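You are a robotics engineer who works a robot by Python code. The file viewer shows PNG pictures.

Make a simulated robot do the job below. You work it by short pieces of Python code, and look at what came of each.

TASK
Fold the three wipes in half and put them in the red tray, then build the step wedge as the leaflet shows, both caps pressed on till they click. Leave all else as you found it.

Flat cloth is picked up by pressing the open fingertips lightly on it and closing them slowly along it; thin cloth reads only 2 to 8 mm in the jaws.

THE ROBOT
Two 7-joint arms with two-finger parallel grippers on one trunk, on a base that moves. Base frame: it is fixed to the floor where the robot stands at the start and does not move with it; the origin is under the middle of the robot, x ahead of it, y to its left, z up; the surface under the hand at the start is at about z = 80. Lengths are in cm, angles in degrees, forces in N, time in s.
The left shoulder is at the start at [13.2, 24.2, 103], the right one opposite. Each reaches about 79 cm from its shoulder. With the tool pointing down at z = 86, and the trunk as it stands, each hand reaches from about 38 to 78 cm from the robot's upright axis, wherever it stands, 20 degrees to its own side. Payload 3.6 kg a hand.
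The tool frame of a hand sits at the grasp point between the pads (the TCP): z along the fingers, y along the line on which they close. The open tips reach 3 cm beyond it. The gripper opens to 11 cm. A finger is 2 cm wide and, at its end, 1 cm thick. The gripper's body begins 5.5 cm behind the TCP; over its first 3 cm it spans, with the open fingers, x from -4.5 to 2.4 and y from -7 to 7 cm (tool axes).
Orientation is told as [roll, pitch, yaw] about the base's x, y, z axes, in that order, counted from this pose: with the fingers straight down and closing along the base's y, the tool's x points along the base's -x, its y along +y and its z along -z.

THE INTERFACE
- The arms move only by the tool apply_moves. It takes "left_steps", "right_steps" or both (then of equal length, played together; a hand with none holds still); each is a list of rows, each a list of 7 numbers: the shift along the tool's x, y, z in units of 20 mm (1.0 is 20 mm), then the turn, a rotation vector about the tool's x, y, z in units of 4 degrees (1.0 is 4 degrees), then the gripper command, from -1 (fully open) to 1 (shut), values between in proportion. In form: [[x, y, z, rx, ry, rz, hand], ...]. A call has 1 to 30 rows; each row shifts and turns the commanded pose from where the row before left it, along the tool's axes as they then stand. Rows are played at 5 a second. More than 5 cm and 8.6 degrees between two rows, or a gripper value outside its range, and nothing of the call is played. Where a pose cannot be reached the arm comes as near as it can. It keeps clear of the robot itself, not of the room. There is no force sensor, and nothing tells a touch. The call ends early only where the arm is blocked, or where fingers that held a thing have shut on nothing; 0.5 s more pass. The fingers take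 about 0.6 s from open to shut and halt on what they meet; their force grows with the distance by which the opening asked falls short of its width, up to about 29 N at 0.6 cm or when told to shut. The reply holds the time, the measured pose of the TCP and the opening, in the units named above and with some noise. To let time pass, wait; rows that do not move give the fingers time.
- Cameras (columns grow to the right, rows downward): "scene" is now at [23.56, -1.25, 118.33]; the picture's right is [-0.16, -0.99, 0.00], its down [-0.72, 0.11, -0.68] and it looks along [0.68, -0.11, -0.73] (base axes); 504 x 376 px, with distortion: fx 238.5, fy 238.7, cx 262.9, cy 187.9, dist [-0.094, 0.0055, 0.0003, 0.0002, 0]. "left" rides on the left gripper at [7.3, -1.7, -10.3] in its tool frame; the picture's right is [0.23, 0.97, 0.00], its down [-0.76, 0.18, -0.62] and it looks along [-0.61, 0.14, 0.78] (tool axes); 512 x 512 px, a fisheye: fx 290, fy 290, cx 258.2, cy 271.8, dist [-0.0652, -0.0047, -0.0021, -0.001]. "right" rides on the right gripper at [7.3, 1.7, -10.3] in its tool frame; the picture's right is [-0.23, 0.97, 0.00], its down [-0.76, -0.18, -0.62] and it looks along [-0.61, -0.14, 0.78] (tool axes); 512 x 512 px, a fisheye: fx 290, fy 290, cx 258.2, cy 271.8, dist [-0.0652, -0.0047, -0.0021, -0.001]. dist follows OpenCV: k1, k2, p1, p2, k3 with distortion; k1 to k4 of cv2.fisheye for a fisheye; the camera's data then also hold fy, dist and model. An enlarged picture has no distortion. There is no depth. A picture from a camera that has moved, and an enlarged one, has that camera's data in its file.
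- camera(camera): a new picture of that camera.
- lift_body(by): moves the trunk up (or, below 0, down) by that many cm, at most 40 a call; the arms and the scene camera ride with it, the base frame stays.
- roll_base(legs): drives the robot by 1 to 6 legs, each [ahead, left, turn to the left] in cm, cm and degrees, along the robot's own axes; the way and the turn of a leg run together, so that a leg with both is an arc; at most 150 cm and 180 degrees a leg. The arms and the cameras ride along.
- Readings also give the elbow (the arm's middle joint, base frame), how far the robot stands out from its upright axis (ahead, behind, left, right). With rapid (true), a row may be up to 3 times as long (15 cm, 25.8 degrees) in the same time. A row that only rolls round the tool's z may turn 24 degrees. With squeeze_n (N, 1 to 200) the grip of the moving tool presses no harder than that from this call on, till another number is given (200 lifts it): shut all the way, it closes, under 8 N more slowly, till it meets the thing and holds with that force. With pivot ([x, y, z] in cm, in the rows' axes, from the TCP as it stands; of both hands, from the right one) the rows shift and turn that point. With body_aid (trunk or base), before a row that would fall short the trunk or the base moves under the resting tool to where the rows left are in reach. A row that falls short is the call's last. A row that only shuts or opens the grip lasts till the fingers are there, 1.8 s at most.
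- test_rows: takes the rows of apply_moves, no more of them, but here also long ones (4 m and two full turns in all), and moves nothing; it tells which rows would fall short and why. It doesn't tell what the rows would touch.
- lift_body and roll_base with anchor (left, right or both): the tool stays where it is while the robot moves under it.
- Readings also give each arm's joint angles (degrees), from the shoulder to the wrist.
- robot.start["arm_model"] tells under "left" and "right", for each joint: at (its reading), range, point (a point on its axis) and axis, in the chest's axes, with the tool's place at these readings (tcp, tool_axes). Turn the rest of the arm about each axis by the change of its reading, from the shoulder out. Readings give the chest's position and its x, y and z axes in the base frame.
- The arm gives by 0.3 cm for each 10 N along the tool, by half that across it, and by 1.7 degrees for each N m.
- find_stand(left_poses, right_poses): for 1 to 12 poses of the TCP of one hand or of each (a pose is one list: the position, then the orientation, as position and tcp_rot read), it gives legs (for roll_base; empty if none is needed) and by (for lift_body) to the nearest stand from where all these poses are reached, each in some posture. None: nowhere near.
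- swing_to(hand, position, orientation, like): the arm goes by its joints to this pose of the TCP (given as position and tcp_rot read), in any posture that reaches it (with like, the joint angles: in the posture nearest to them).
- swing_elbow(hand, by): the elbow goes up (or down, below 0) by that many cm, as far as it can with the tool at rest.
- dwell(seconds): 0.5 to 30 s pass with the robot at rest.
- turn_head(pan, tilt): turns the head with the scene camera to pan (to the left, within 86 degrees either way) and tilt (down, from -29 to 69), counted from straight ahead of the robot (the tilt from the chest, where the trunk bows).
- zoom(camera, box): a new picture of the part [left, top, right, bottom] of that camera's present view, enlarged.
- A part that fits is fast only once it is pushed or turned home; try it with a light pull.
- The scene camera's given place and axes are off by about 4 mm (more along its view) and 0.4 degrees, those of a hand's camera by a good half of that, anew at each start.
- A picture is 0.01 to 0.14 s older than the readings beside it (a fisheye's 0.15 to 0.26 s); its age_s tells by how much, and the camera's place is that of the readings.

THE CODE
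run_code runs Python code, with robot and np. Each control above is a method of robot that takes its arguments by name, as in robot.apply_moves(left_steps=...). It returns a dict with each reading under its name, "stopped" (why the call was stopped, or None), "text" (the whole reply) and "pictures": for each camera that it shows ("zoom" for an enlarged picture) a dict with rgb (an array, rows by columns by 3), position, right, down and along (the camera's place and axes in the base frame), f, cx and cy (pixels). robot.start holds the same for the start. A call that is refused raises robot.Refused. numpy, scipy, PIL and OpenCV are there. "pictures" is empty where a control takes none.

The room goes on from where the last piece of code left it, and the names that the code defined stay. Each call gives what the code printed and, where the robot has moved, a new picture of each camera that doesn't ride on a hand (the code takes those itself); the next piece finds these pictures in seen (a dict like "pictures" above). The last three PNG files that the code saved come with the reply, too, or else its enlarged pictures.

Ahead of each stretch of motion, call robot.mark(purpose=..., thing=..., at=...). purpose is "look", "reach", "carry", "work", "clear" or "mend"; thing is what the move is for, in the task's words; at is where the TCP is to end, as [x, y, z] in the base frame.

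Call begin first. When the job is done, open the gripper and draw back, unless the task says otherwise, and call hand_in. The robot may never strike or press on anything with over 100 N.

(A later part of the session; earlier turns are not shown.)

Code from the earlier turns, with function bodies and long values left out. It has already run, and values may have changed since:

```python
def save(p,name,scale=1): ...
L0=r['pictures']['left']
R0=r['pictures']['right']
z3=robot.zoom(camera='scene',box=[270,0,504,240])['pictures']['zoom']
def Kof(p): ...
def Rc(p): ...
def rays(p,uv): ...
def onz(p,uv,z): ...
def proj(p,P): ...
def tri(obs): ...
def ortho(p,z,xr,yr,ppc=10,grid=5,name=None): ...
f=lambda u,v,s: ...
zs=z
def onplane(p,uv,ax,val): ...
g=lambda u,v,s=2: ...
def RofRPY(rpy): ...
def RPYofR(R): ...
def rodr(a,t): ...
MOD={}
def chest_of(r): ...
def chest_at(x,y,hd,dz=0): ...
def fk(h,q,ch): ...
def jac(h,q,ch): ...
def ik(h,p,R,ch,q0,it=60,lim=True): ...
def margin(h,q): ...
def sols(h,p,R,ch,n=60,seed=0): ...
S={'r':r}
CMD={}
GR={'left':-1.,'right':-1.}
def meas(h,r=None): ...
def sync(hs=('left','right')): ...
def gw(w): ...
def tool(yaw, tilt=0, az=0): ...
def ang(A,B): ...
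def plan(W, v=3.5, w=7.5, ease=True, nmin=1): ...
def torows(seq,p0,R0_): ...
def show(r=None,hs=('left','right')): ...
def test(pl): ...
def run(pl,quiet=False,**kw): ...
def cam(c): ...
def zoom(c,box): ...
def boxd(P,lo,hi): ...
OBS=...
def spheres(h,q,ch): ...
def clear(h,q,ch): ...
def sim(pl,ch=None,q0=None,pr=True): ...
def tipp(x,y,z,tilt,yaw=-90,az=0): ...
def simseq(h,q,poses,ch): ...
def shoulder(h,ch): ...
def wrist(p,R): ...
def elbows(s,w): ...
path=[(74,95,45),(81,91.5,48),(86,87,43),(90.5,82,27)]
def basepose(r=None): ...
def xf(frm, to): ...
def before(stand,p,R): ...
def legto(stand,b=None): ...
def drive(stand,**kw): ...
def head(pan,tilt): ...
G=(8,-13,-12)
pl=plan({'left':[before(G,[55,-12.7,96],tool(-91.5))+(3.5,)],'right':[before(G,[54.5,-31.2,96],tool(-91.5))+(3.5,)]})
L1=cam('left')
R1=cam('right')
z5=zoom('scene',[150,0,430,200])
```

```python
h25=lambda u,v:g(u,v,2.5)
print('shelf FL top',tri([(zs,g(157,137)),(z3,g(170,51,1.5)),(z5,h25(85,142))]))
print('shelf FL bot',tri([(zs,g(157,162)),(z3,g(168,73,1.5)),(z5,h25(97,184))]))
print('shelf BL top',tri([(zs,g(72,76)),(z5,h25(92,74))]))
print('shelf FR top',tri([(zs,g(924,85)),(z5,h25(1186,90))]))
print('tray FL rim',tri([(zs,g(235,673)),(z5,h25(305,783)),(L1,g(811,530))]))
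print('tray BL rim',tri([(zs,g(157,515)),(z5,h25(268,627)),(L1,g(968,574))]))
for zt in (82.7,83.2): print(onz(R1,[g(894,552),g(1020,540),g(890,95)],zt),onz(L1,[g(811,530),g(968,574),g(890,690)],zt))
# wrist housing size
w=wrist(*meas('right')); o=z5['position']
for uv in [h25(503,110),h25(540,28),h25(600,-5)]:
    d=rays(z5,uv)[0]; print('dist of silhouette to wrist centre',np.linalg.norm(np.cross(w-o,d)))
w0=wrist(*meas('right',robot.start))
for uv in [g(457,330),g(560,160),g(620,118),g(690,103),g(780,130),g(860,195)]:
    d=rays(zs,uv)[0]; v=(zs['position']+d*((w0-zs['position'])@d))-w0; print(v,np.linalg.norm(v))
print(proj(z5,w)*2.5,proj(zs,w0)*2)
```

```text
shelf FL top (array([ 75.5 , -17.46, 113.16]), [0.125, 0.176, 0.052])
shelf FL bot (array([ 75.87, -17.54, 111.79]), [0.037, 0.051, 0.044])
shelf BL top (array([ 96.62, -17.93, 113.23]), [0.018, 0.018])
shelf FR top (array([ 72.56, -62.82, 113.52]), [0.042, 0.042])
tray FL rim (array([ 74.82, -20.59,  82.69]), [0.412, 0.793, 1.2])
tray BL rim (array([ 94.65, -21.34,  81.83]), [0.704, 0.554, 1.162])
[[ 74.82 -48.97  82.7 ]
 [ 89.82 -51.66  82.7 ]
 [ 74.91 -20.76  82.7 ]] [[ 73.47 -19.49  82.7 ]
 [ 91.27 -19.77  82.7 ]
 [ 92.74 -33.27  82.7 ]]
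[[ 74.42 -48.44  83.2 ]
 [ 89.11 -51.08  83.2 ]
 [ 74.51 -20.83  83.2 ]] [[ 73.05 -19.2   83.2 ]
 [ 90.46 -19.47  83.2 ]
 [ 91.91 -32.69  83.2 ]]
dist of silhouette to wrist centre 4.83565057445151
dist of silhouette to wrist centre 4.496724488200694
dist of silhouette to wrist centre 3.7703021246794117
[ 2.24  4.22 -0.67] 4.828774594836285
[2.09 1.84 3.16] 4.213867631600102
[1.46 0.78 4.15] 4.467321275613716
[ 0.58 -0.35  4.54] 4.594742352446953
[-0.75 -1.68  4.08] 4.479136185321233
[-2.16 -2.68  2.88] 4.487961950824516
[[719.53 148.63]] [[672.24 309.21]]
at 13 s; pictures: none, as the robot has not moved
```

```python
OBS['shelf']=([75,-64,111.5],[97,-17,113.5]); OBS['wall']=([95.5,-200,0],[120,200,250]); OBS['posts']=([49,-45,80],[51,-40,91.5])
def spheres(h,q,ch):
    p,R,P,A=fk(h,q,ch); C=[];rad=[]
    for s in np.linspace(0,1,7): C+=[P[1]+(P[3]-P[1])*s,P[3]+(P[5]-P[3])*s]; rad+=[6.-s,4.6]
    C+=[P[5],p-R[:,2]*13,p+R@[8,-1.7 if h=='left' else 1.7,-11],p+R@[-4,0,-9]]; rad+=[5,4.2,2.5,2.5]
    for x in(-1,1):
        for y in(-5,5):
            for z in(-7,-9.): C.append(p+R@[x,y,z]); rad.append(1.7)
    return np.array(C),np.array(rad)
pL=np.array([54.7,-12.9]); pR=np.array([54.5,-31.2]); yw=-90.6
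robot.mark(purpose='reach',thing='green wipe',at=[54.5,-31.2,83.4])
pl=plan({'left':[([*pL,84.6],tool(yw),None),([*pL,83.9],None,None)],'right':[([*pR,84.6],tool(yw),None),([*pR,83.9],None,None)]},v=2.5)
sim(pl); run(pl)
pl=plan({'left':[([*pL,83.4],None,None)],'right':[([*pR,83.4],None,None)]})
run(pl)
save(cam('left'),'a.png',2);save(cam('right'),'b.png',2)
```

```text
sim left q [ 103.   33.  -84.  119.  126. -116.   46.] elb [ 56.  16. 101.] minmargin 17 err 0.0 {}
 sim right q [  99.   26.  -79.  108. -139.  123.  -63.] elb [ 41. -57.  99.] minmargin 25 err 0.0 {'posts': 3.6}
left [54.72, -12.92, 83.89] [0.0, 0.0, -90.7] w 3.5 err [ 0.02 -0.02 -0.01] q [103.3, 32.9, -84.7, 119.2, 126.2, -115.7, 45.9] elb [55.84, 15.89, 100.9]
right [54.54, -31.23, 83.87] [-0.1, 0.1, -90.5] w 3.5 err [ 0.04 -0.03 -0.03] q [98.6, 26.3, -78.9, 108.5, -138.5, 122.8, -63.4] elb [41.49, -56.82, 98.71]
t 14.3 base [8.0, -13.0, -11.9] chest [18.86, -15.64, 103.62] stopped None
left [54.64, -12.89, 83.43] [0.0, 0.0, -90.8] w 3.5 err [-0.06  0.01  0.03] q [102.6, 32.9, -84.9, 119.3, 125.3, -115.5, 45.8] elb [55.81, 16.0, 100.6]
right [54.48, -31.22, 83.59] [0.1, 0.2, -90.5] w 3.5 err [-0.02 -0.02  0.19] q [98.2, 26.4, -79.1, 108.7, -138.8, 122.4, -63.0] elb [41.41, -56.79, 98.49]
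t 14.8 base [8.0, -13.0, -11.9] chest [18.81, -15.64, 103.64] stopped None
at 15 s; pictures: scene, a.png, b.png
```

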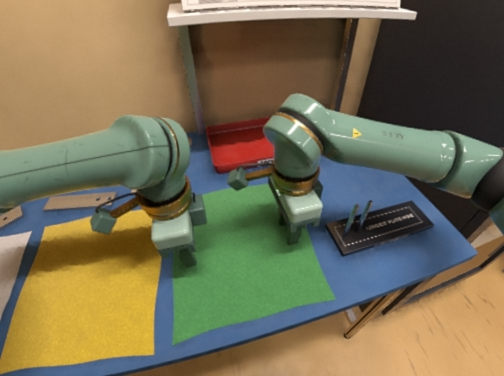

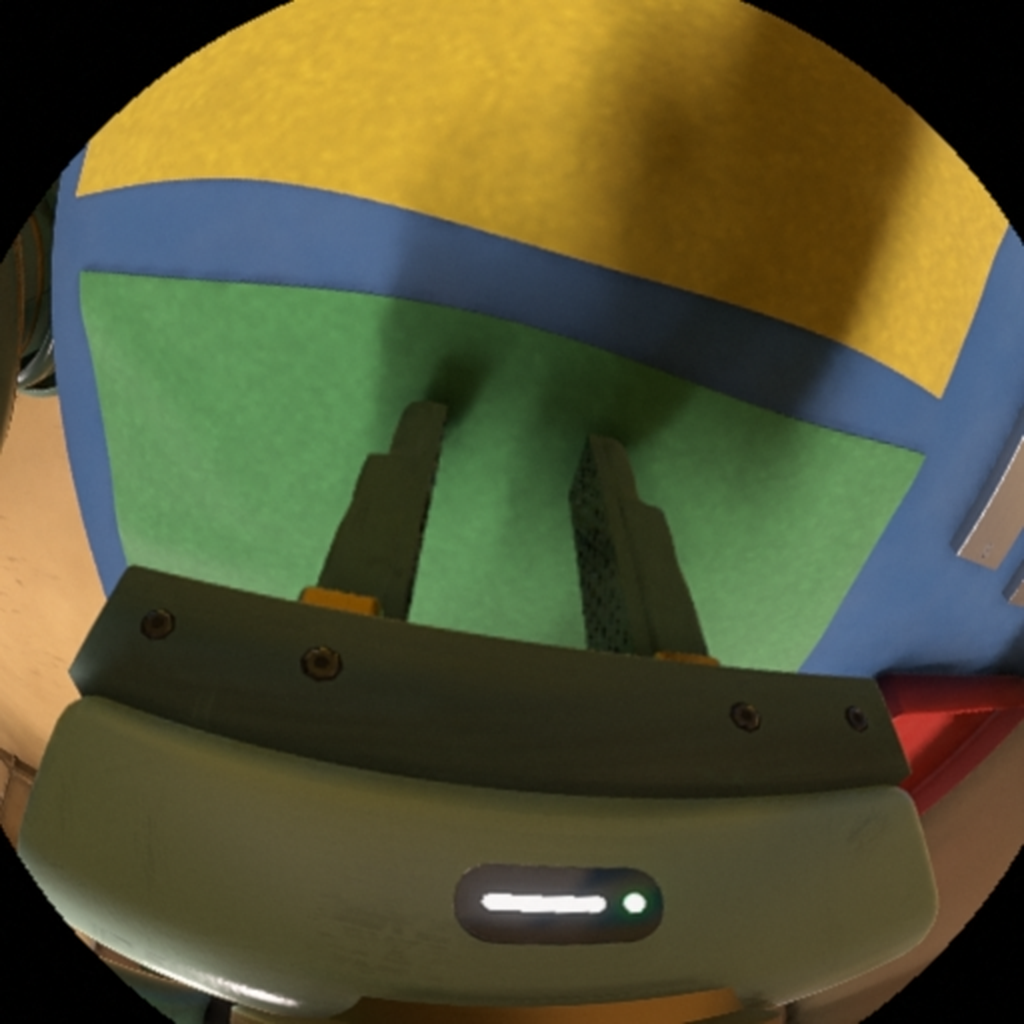

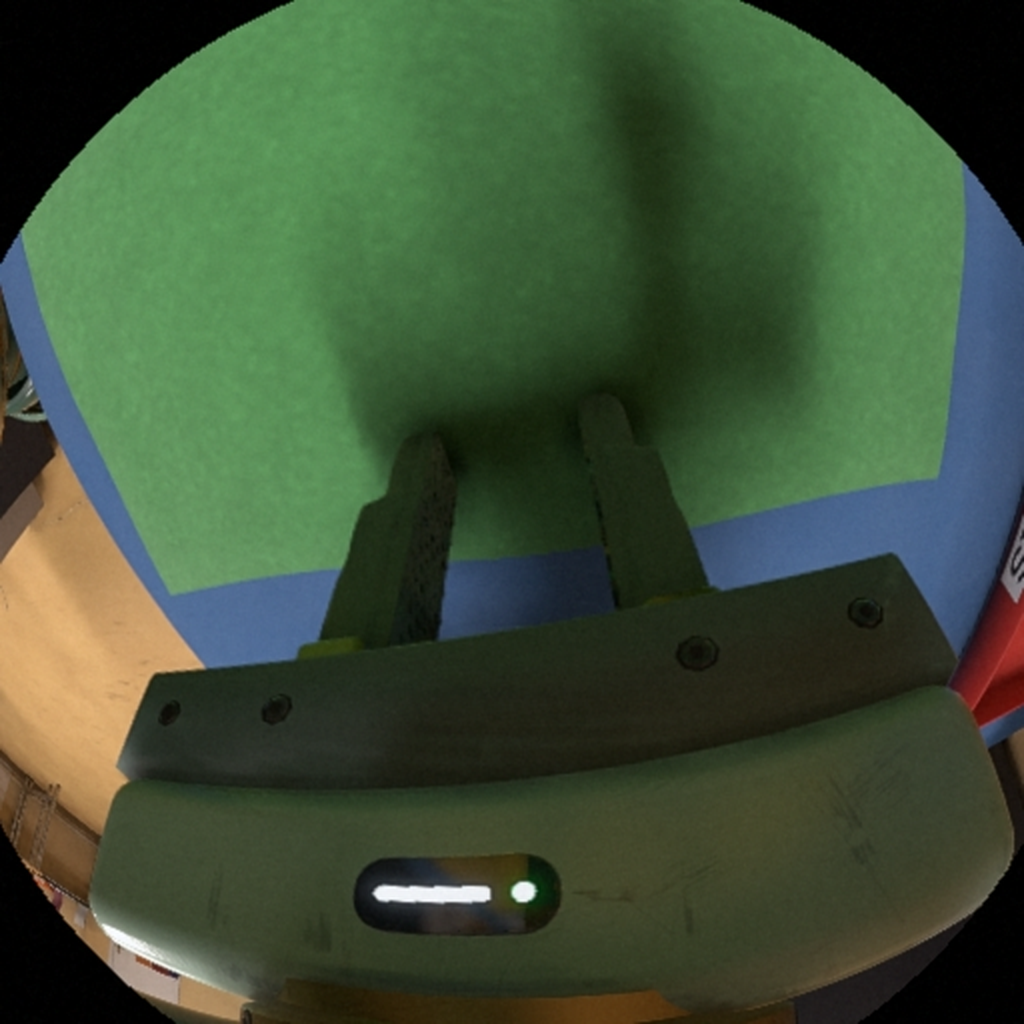

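```python
L2=cam('left');R2=cam('right')
print(tri([(L1,g(236,210)),(L2,g(81,270))]),tri([(L1,g(791,327)),(L2,g(925,455))]))
print(tri([(R1,g(270,431)),(R2,g(171,595))]),tri([(R1,g(804,333)),(R2,g(939,479))]))
run(plan({'left':[([*pL,83.1],None,None)]}))
ortho(L2,80.45,(35,75),(-25,0),20,5,'a.png');ortho(R2,80.6,(35,75),(-40,-15),20,5,'b.png')
```

```text
(array([40.03, -8.9 , 79.58]), [0.065, 0.065]) (array([68.6 , -9.59, 79.54]), [0.125, 0.125])
(array([ 40.07, -33.61,  80.2 ]), [0.172, 0.172]) (array([ 68.09, -34.3 ,  81.07]), [0.068, 0.068])
left [54.71, -12.88, 83.06] [0.0, 0.0, -90.8] w 3.5 err [ 0.01  0.02 -0.04] q [102.1, 32.9, -84.9, 119.2, 124.6, -115.3, 45.5] elb [55.81, 16.02, 100.29]
t 15.4 base [8.0, -13.0, -11.9] chest [18.82, -15.64, 103.63] stopped None
at 15 s; pictures: scene, a.png, b.png
```

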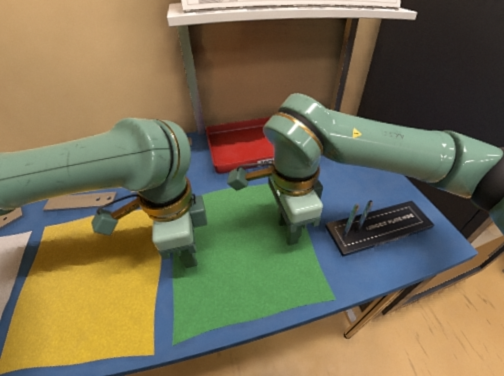

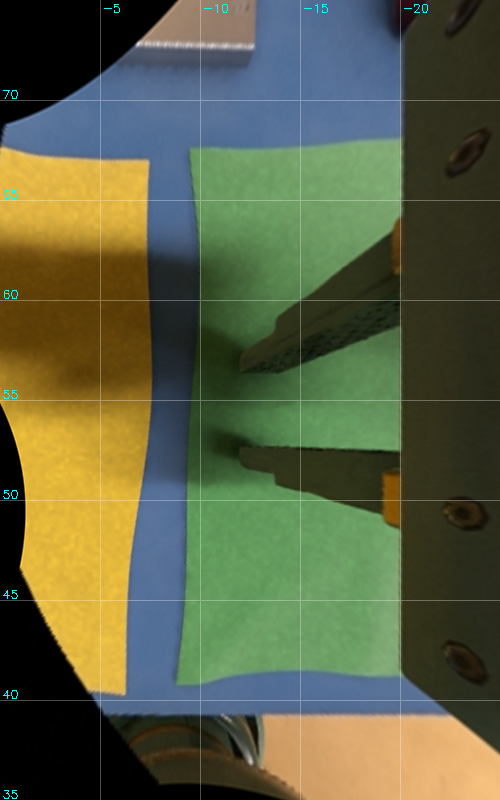

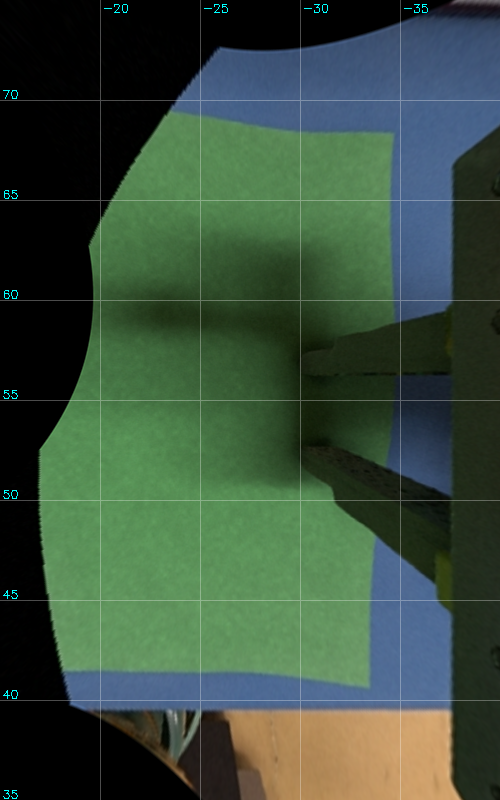

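```python
run(plan({'left':[([*pL,82.6],None,None)]}))
save(zoom('left',[170,140,340,310]),'a.png',1.5)
```

```text
left [54.71, -12.89, 82.93] [0.0, 0.0, -90.8] w 3.5 err [0.01 0.01 0.33] q [101.8, 32.9, -84.9, 119.0, 124.2, -115.1, 45.3] elb [55.79, 16.0, 100.2]
t 15.9 base [8.0, -13.0, -11.9] chest [18.79, -15.63, 103.65] stopped None
at 16 s; pictures: scene, a.png
```

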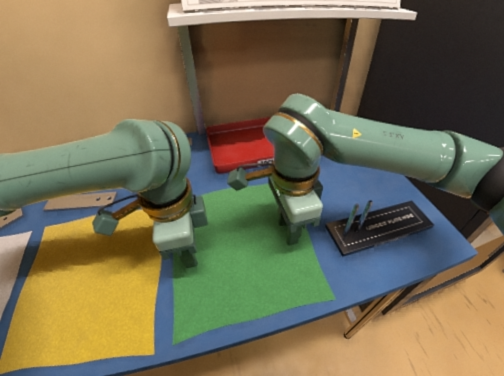

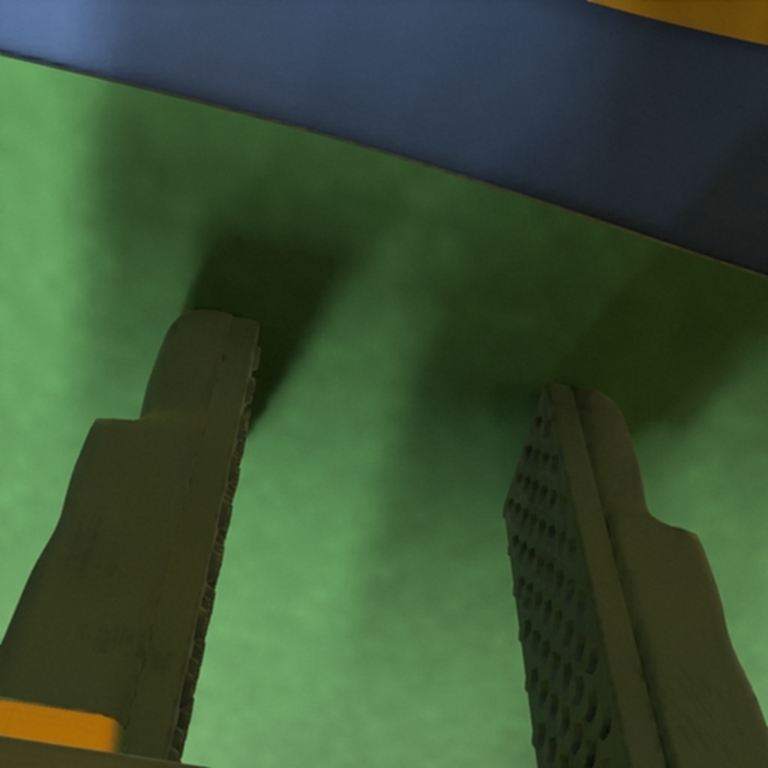

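```python
def pinch(dz={'left':0,'right':0},n=9):
    pl={h:[(CMD[h][0]+[0,0,dz[h]],CMD[h][1],GR[h]+(1-GR[h])*min(1,(i+1)/n)) for i in range(n+1)] for h in dz}
    return run(pl)
robot.mark(purpose='work',thing='green wipe',at=[54.5,-31.2,83.5])
pinch({'left':.15,'right':0})
save(cam('left'),'a.png',2);save(cam('right'),'b.png',2)
```

```text
left [54.69, -12.94, 82.94] [0.0, -0.2, -90.8] w 0.0 err [-0.01 -0.04  0.19] q [101.8, 32.9, -85.0, 119.2, 124.1, -115.0, 45.3] elb [55.79, 16.0, 100.2]
right [54.53, -31.19, 83.59] [-0.1, 0.1, -90.7] w 0.21 err [0.03 0.01 0.19] q [98.4, 26.3, -79.2, 108.4, -138.6, 122.4, -62.9] elb [41.49, -56.69, 98.5]
t 19.8 base [8.0, -13.0, -11.9] chest [18.82, -15.63, 103.63] stopped None
at 20 s; pictures: scene, a.png, b.png
```

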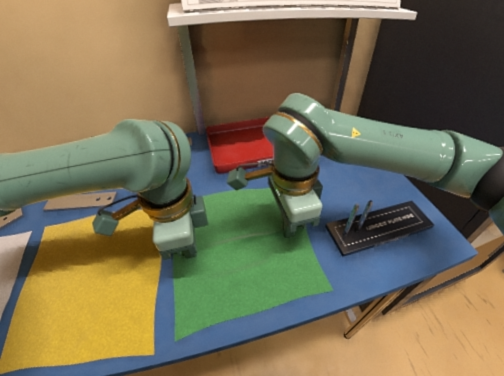

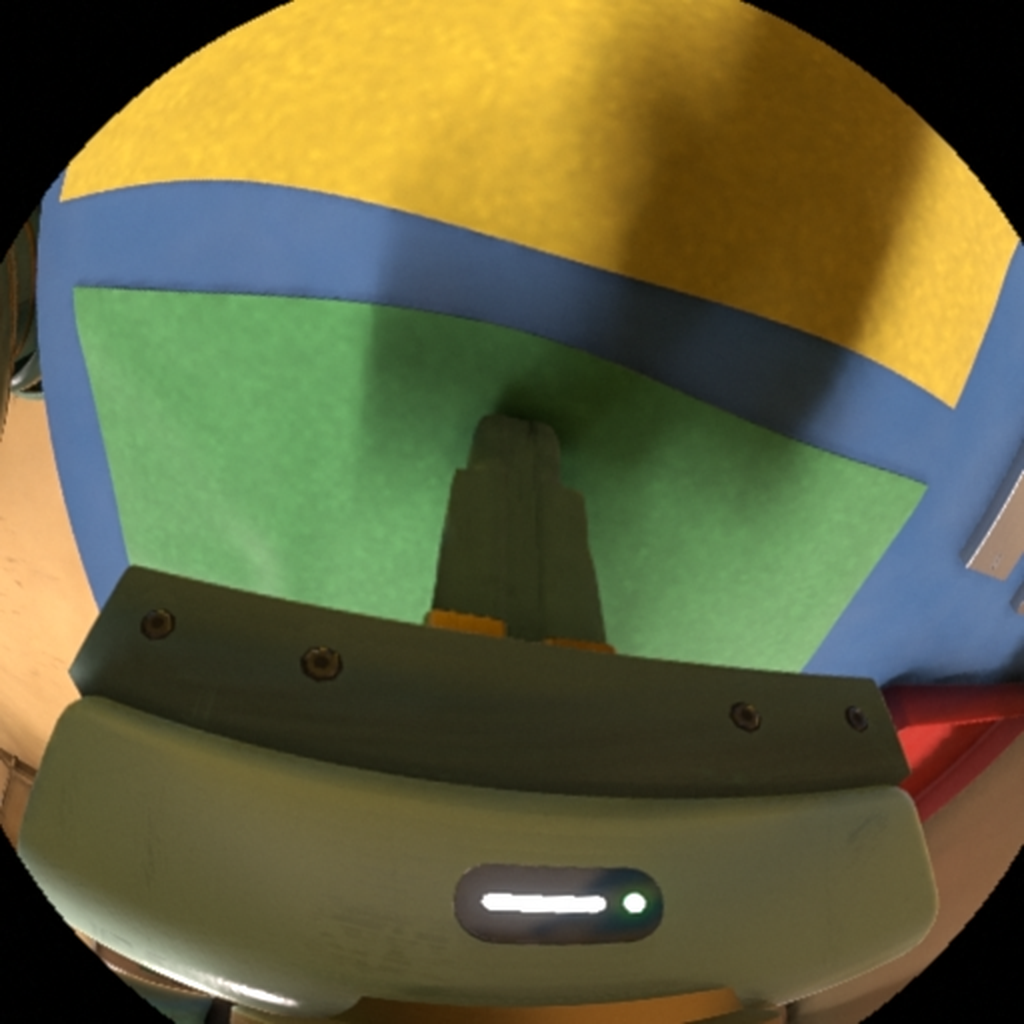

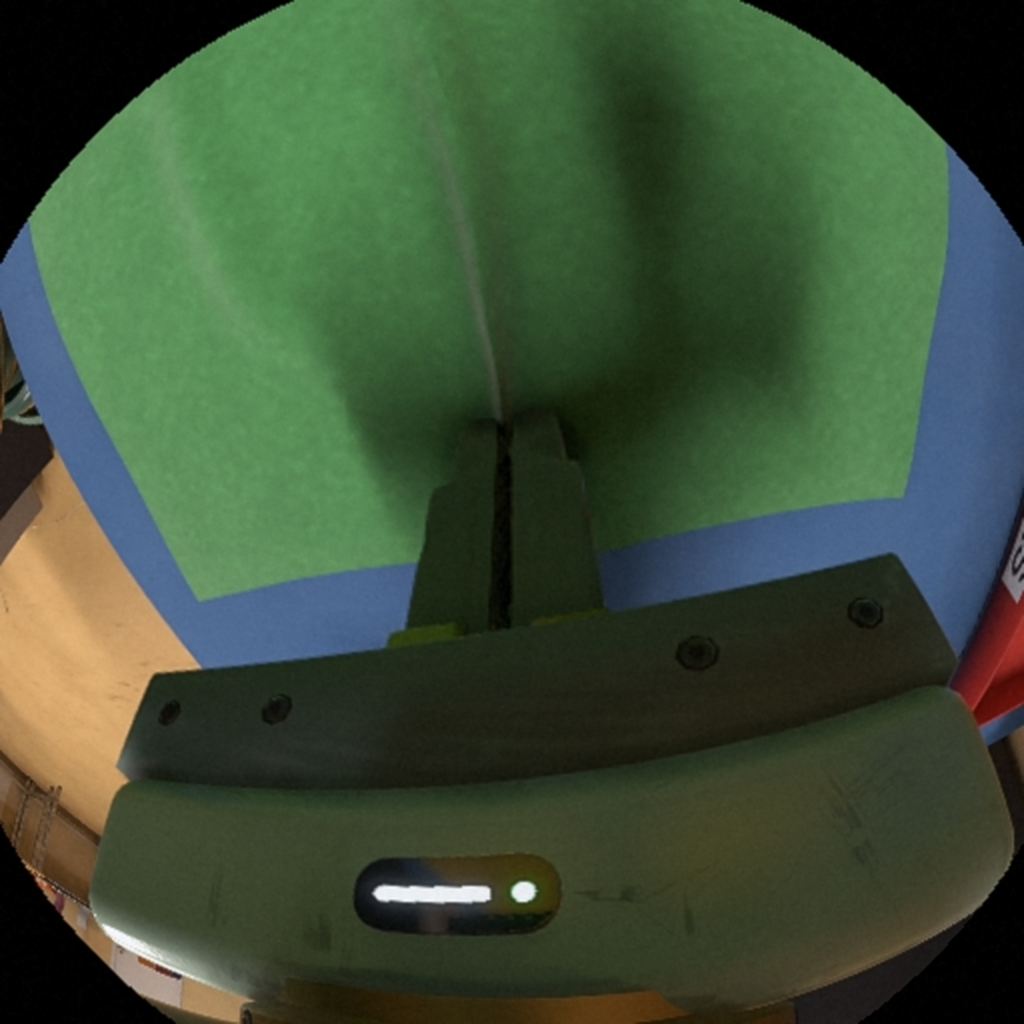

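```python
L3=cam('left');R3=cam('right')
save(zoom('scene',[150,170,350,350]),'c.png',2.5)
ortho(L3,79.9,(35,75),(-25,0),20,5,'a.png');ortho(R3,80.6,(35,75),(-40,-15),20,5,'b.png')
```

```text
at 20 s; pictures: c.png, a.png, b.png
```

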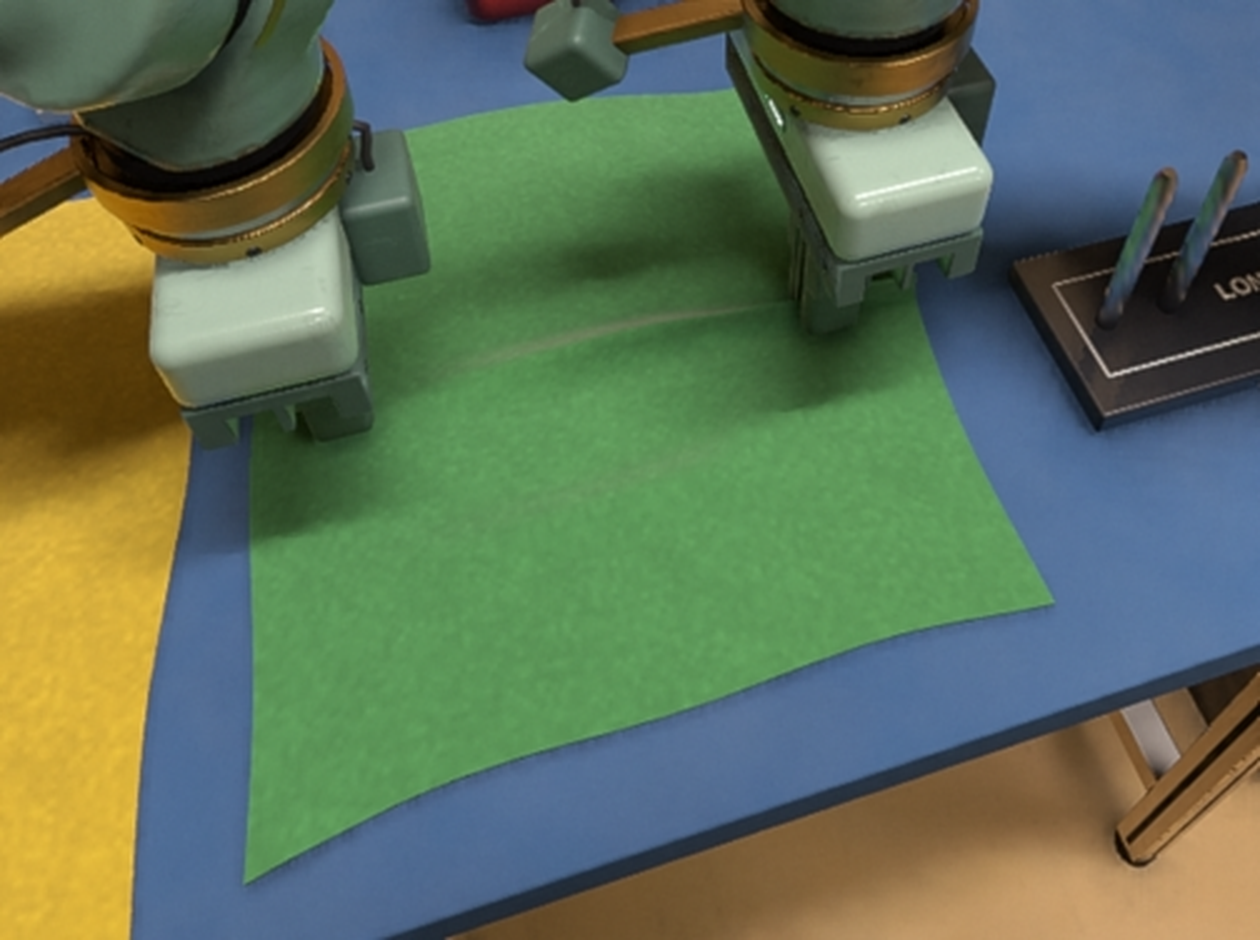

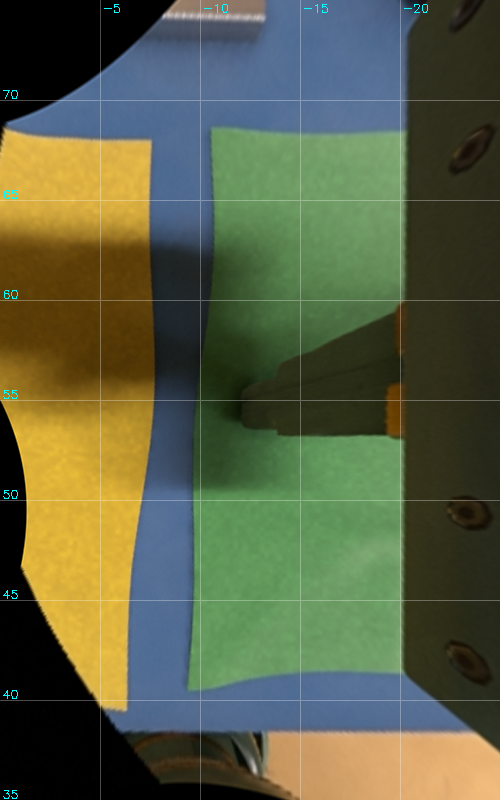

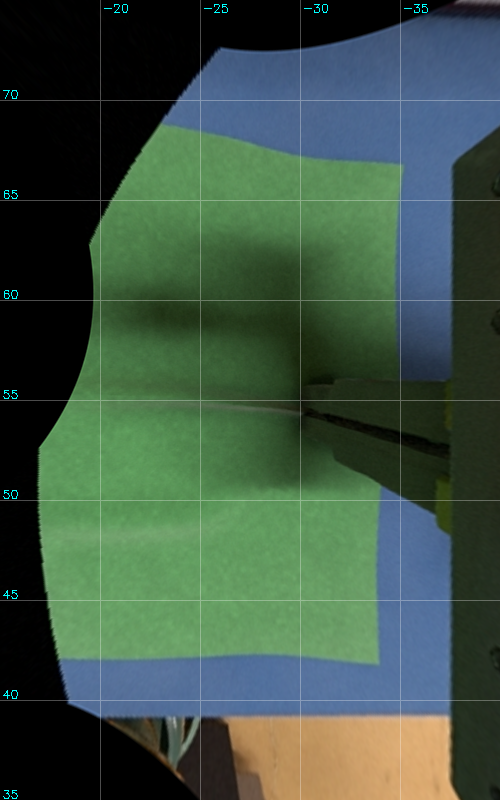

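```python
robot.mark(purpose='mend',thing='green wipe',at=[54.8,-13.4,82.9])
pL=np.array([54.8,-13.4]); R=CMD['left'][1]
seq=[(np.array([54.7,-12.9,83.7]),R,1.),(np.array([*pL,84.0]),R,gw(3)),(np.array([*pL,84.0]),R,gw(4.8)),(np.array([*pL,83.8]),R,gw(4.8)),(np.array([*pL,83.2]),R,gw(4.8)),(np.array([*pL,82.6]),R,gw(4.8))]
run({'left':seq})
pinch({'left':0},n=14)
save(cam('left'),'a.png',2)
```

```text
left [54.82, -13.36, 82.92] [0.0, -0.2, -90.8] w 4.76 err [0.02 0.04 0.32] q [102.0, 32.1, -85.2, 118.3, 123.9, -114.6, 45.0] elb [55.91, 15.58, 100.19]
t 21.3 base [8.01, -13.0, -11.9] chest [18.8, -15.61, 103.65] stopped None
time: 24.6
left_position: [54.88, -13.4, 82.93]
left_tcp_rot: [-0.2, -0.1, -90.7]
left_gripper_width: 2.83
left_joint angles: [102.3, 32.1, -85.3, 118.1, 124.3, -114.6, 45.0]
left_elbow: [55.9, 15.51, 100.29]
right_position: [54.5, -31.19, 83.61]
right_tcp_rot: [-0.1, 0.1, -90.7]
right_gripper_width: 0.21
right_joint angles: [98.5, 26.3, -79.2, 108.5, -138.6, 122.4, -62.8]
right_elbow: [41.5, -56.7, 98.6]
left joints allow a turn about the tool's z of: [240.0, -170.0]
trunk travel left (down, up): [-15.0, 61.4]
robot x, y, heading: [8.0, -13.01, -11.9]
stands out: [55.0, 32.0, 44.0, 42.0]
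chest position: [18.84, -15.64, 103.6]
chest axes: [[0.9282, -0.1998, -0.3138], [0.2104, 0.9776, 0.0], [0.3068, -0.066, 0.9495]]
head pan, tilt: [-5.1, 44.9]
stopped in row 6 (left hand): the held thing left the tool; the commanded pose is now the measured one
Traceback (most recent call last):
  File "code24", line 6, in <module>
    pinch({'left':0},n=14)
    ~~~~~^^^^^^^^^^^^^^^^^
  File "code22", line 4, in pinch
    return run(pl)
  File "code13", line 58, in run
    if r['stopped']: print(r['text']); sync(list(pl)); raise RuntimeError('stopped')
                                                       ^^^^^^^^^^^^^^^^^^^^^^^^^^^^^
RuntimeError: stopped
at 25 s; pictures: scene
```

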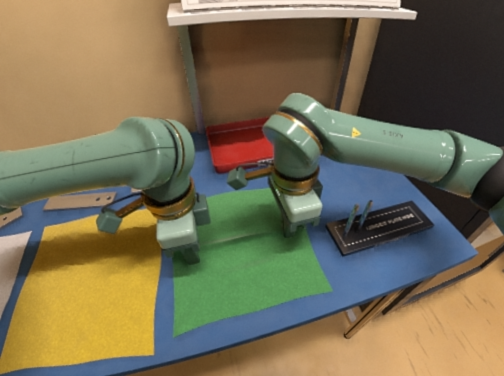

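```python
GR['left']=gw(2.83)
L3=cam('left'); save(L3,'a.png',2); ortho(L3,79.9,(35,75),(-25,0),20,5,'b.png')
```

```text
at 25 s; pictures: a.png, b.png
```

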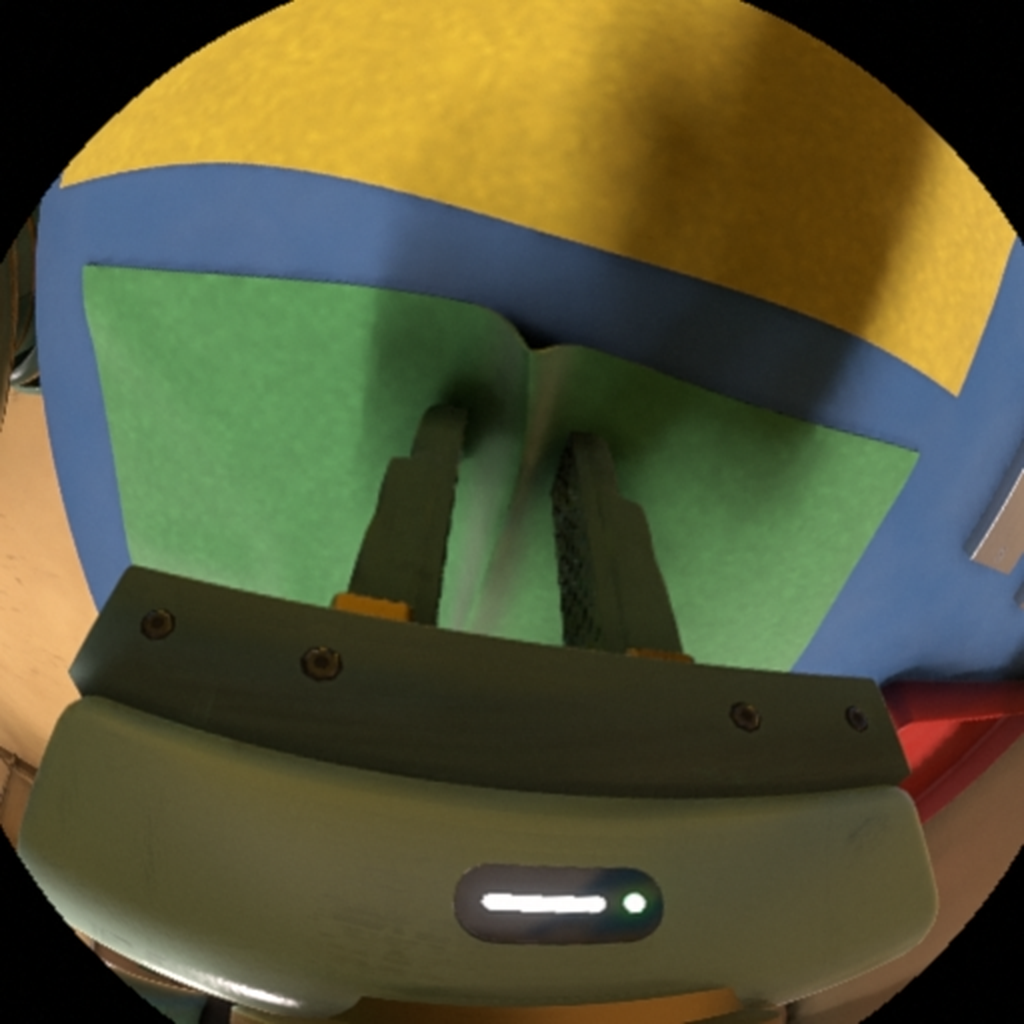

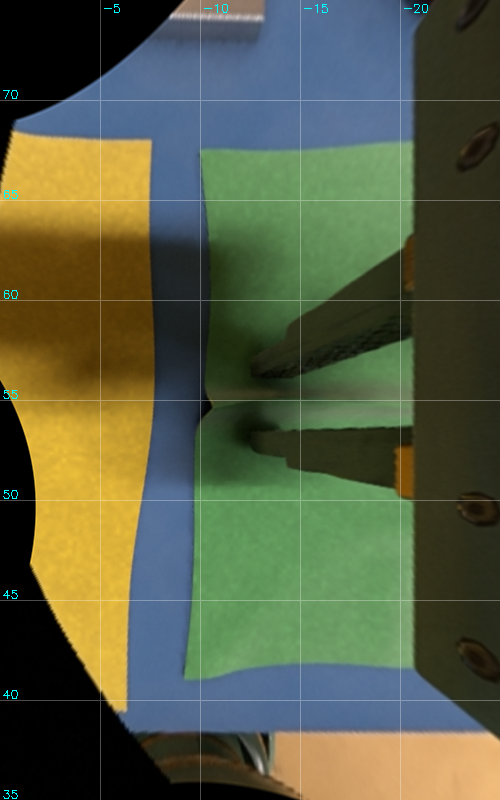

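```python
robot.mark(purpose='work',thing='green wipe',at=[54.8,-13.4,82.9])
pinch({'left':-.18},n=6)
L3=cam('left'); save(L3,'a.png',2); ortho(L3,79.9,(35,75),(-25,0),20,5,'b.png'); ortho(cam('right'),80.6,(35,75),(-40,-15),20,5,'c.png')
```

```text
left [54.88, -13.42, 82.91] [0.1, -0.2, -90.7] w 0.24 err [ 0.   -0.02  0.16] q [102.2, 32.1, -85.3, 118.2, 123.9, -114.5, 45.0] elb [55.9, 15.51, 100.29]
t 26.7 base [8.0, -13.0, -11.9] chest [18.8, -15.63, 103.62] stopped None
at 27 s; pictures: scene, a.png, b.png, c.png
```

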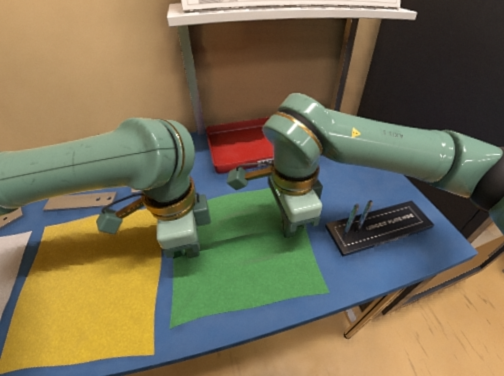

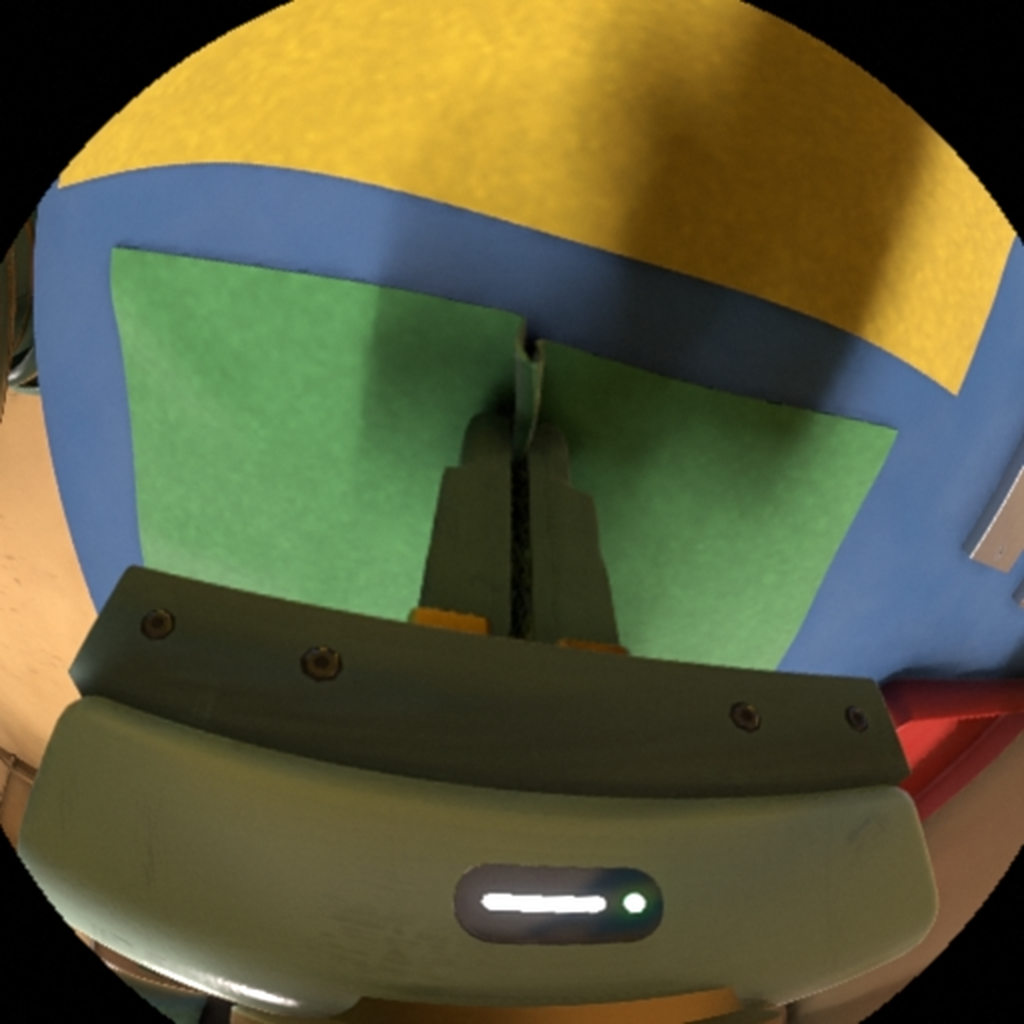

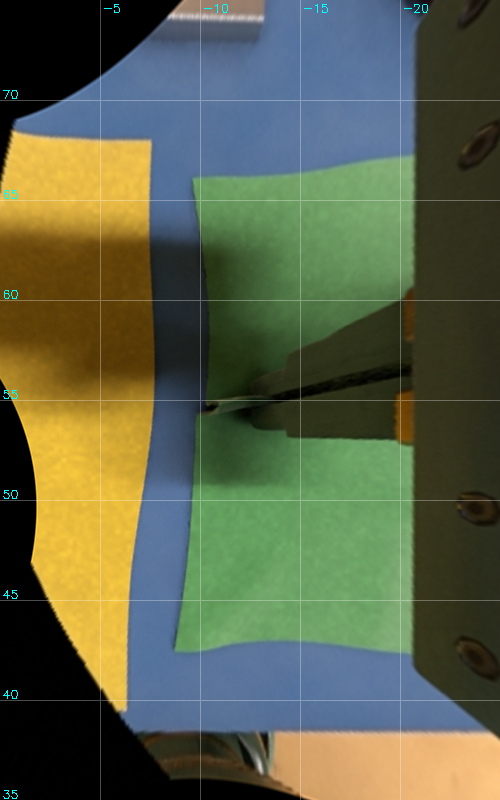

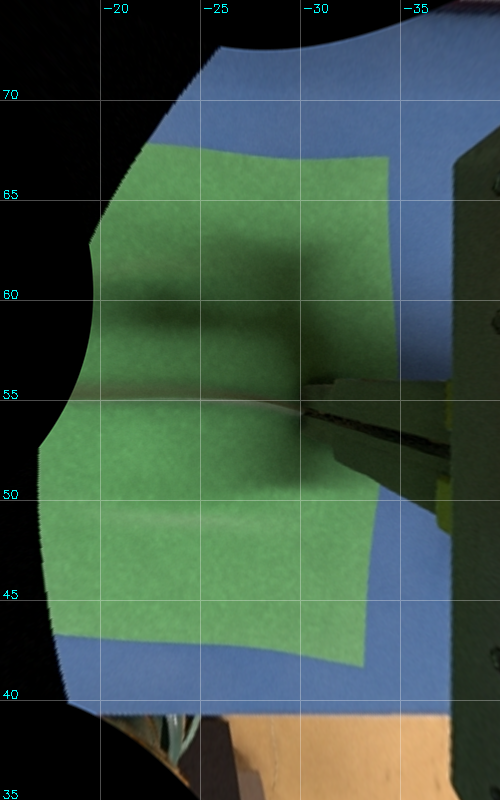

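```python
def pair(x,yc,z,tilt,half,dzl=-1.1,yaw=0):
    # tips of both hands on a line across y (turned by yaw); z is in the right arm's readings
    Rz=rodr([0,0,1],np.radians(yaw)); R=Rz@tool(-90,tilt,0); o={}
    for h,s,dz in(('left',1,dzl),('right',-1,0)):
        o[h]=(np.array([x,yc,z+dz])+Rz@np.array([0,s*half,0])-3*R[:,2],R,None)
    return o
def W2(L): return {h:[o[h] for o in L] for h in('left','right')}
half=8.95
robot.mark(purpose='work',thing='green wipe',at=[56,-31.2,98])
pl=plan(W2([pair(54.7,-22.3,84,0,half,-.9,-1),pair(54.9,-22.3,91,3,half,-1.1,-1),pair(57,-22.3,95.5,15,half,-1.1,-1)]),v=1.6,w=4)
sim(pl); run(pl)
save(cam('left'),'a.png',2);save(cam('right'),'b.png',2); save(zoom('scene',[130,100,370,330]),'c.png',2.5)
```

```text
sim left q [ 125.   31.  -83.  119.  138. -123.   52.] elb [ 55.  15. 112.] minmargin 24 err 0.01 {}
 sim right q [ 116.   26.  -73.  110. -137.  129.  -64.] elb [ 41. -57. 108.] minmargin 26 err 0.01 {'posts': 3.6}
left [56.38, -13.35, 97.21] [15.0, 0.1, -90.9] w 0.24 err [ 0.   -0.01 -0.09] q [125.5, 30.9, -83.6, 119.3, 137.8, -122.3, 51.9] elb [54.9, 15.19, 111.69]
right [56.15, -31.28, 98.52] [14.8, -0.1, -90.9] w 0.21 err [ 0.08 -0.04  0.12] q [116.2, 26.3, -72.7, 110.0, -136.7, 128.9, -64.4] elb [41.3, -56.79, 107.9]
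t 29.4 base [8.0, -13.0, -11.9] chest [18.85, -15.64, 103.63] stopped None
at 31 s; pictures: scene, a.png, b.png, c.png
```

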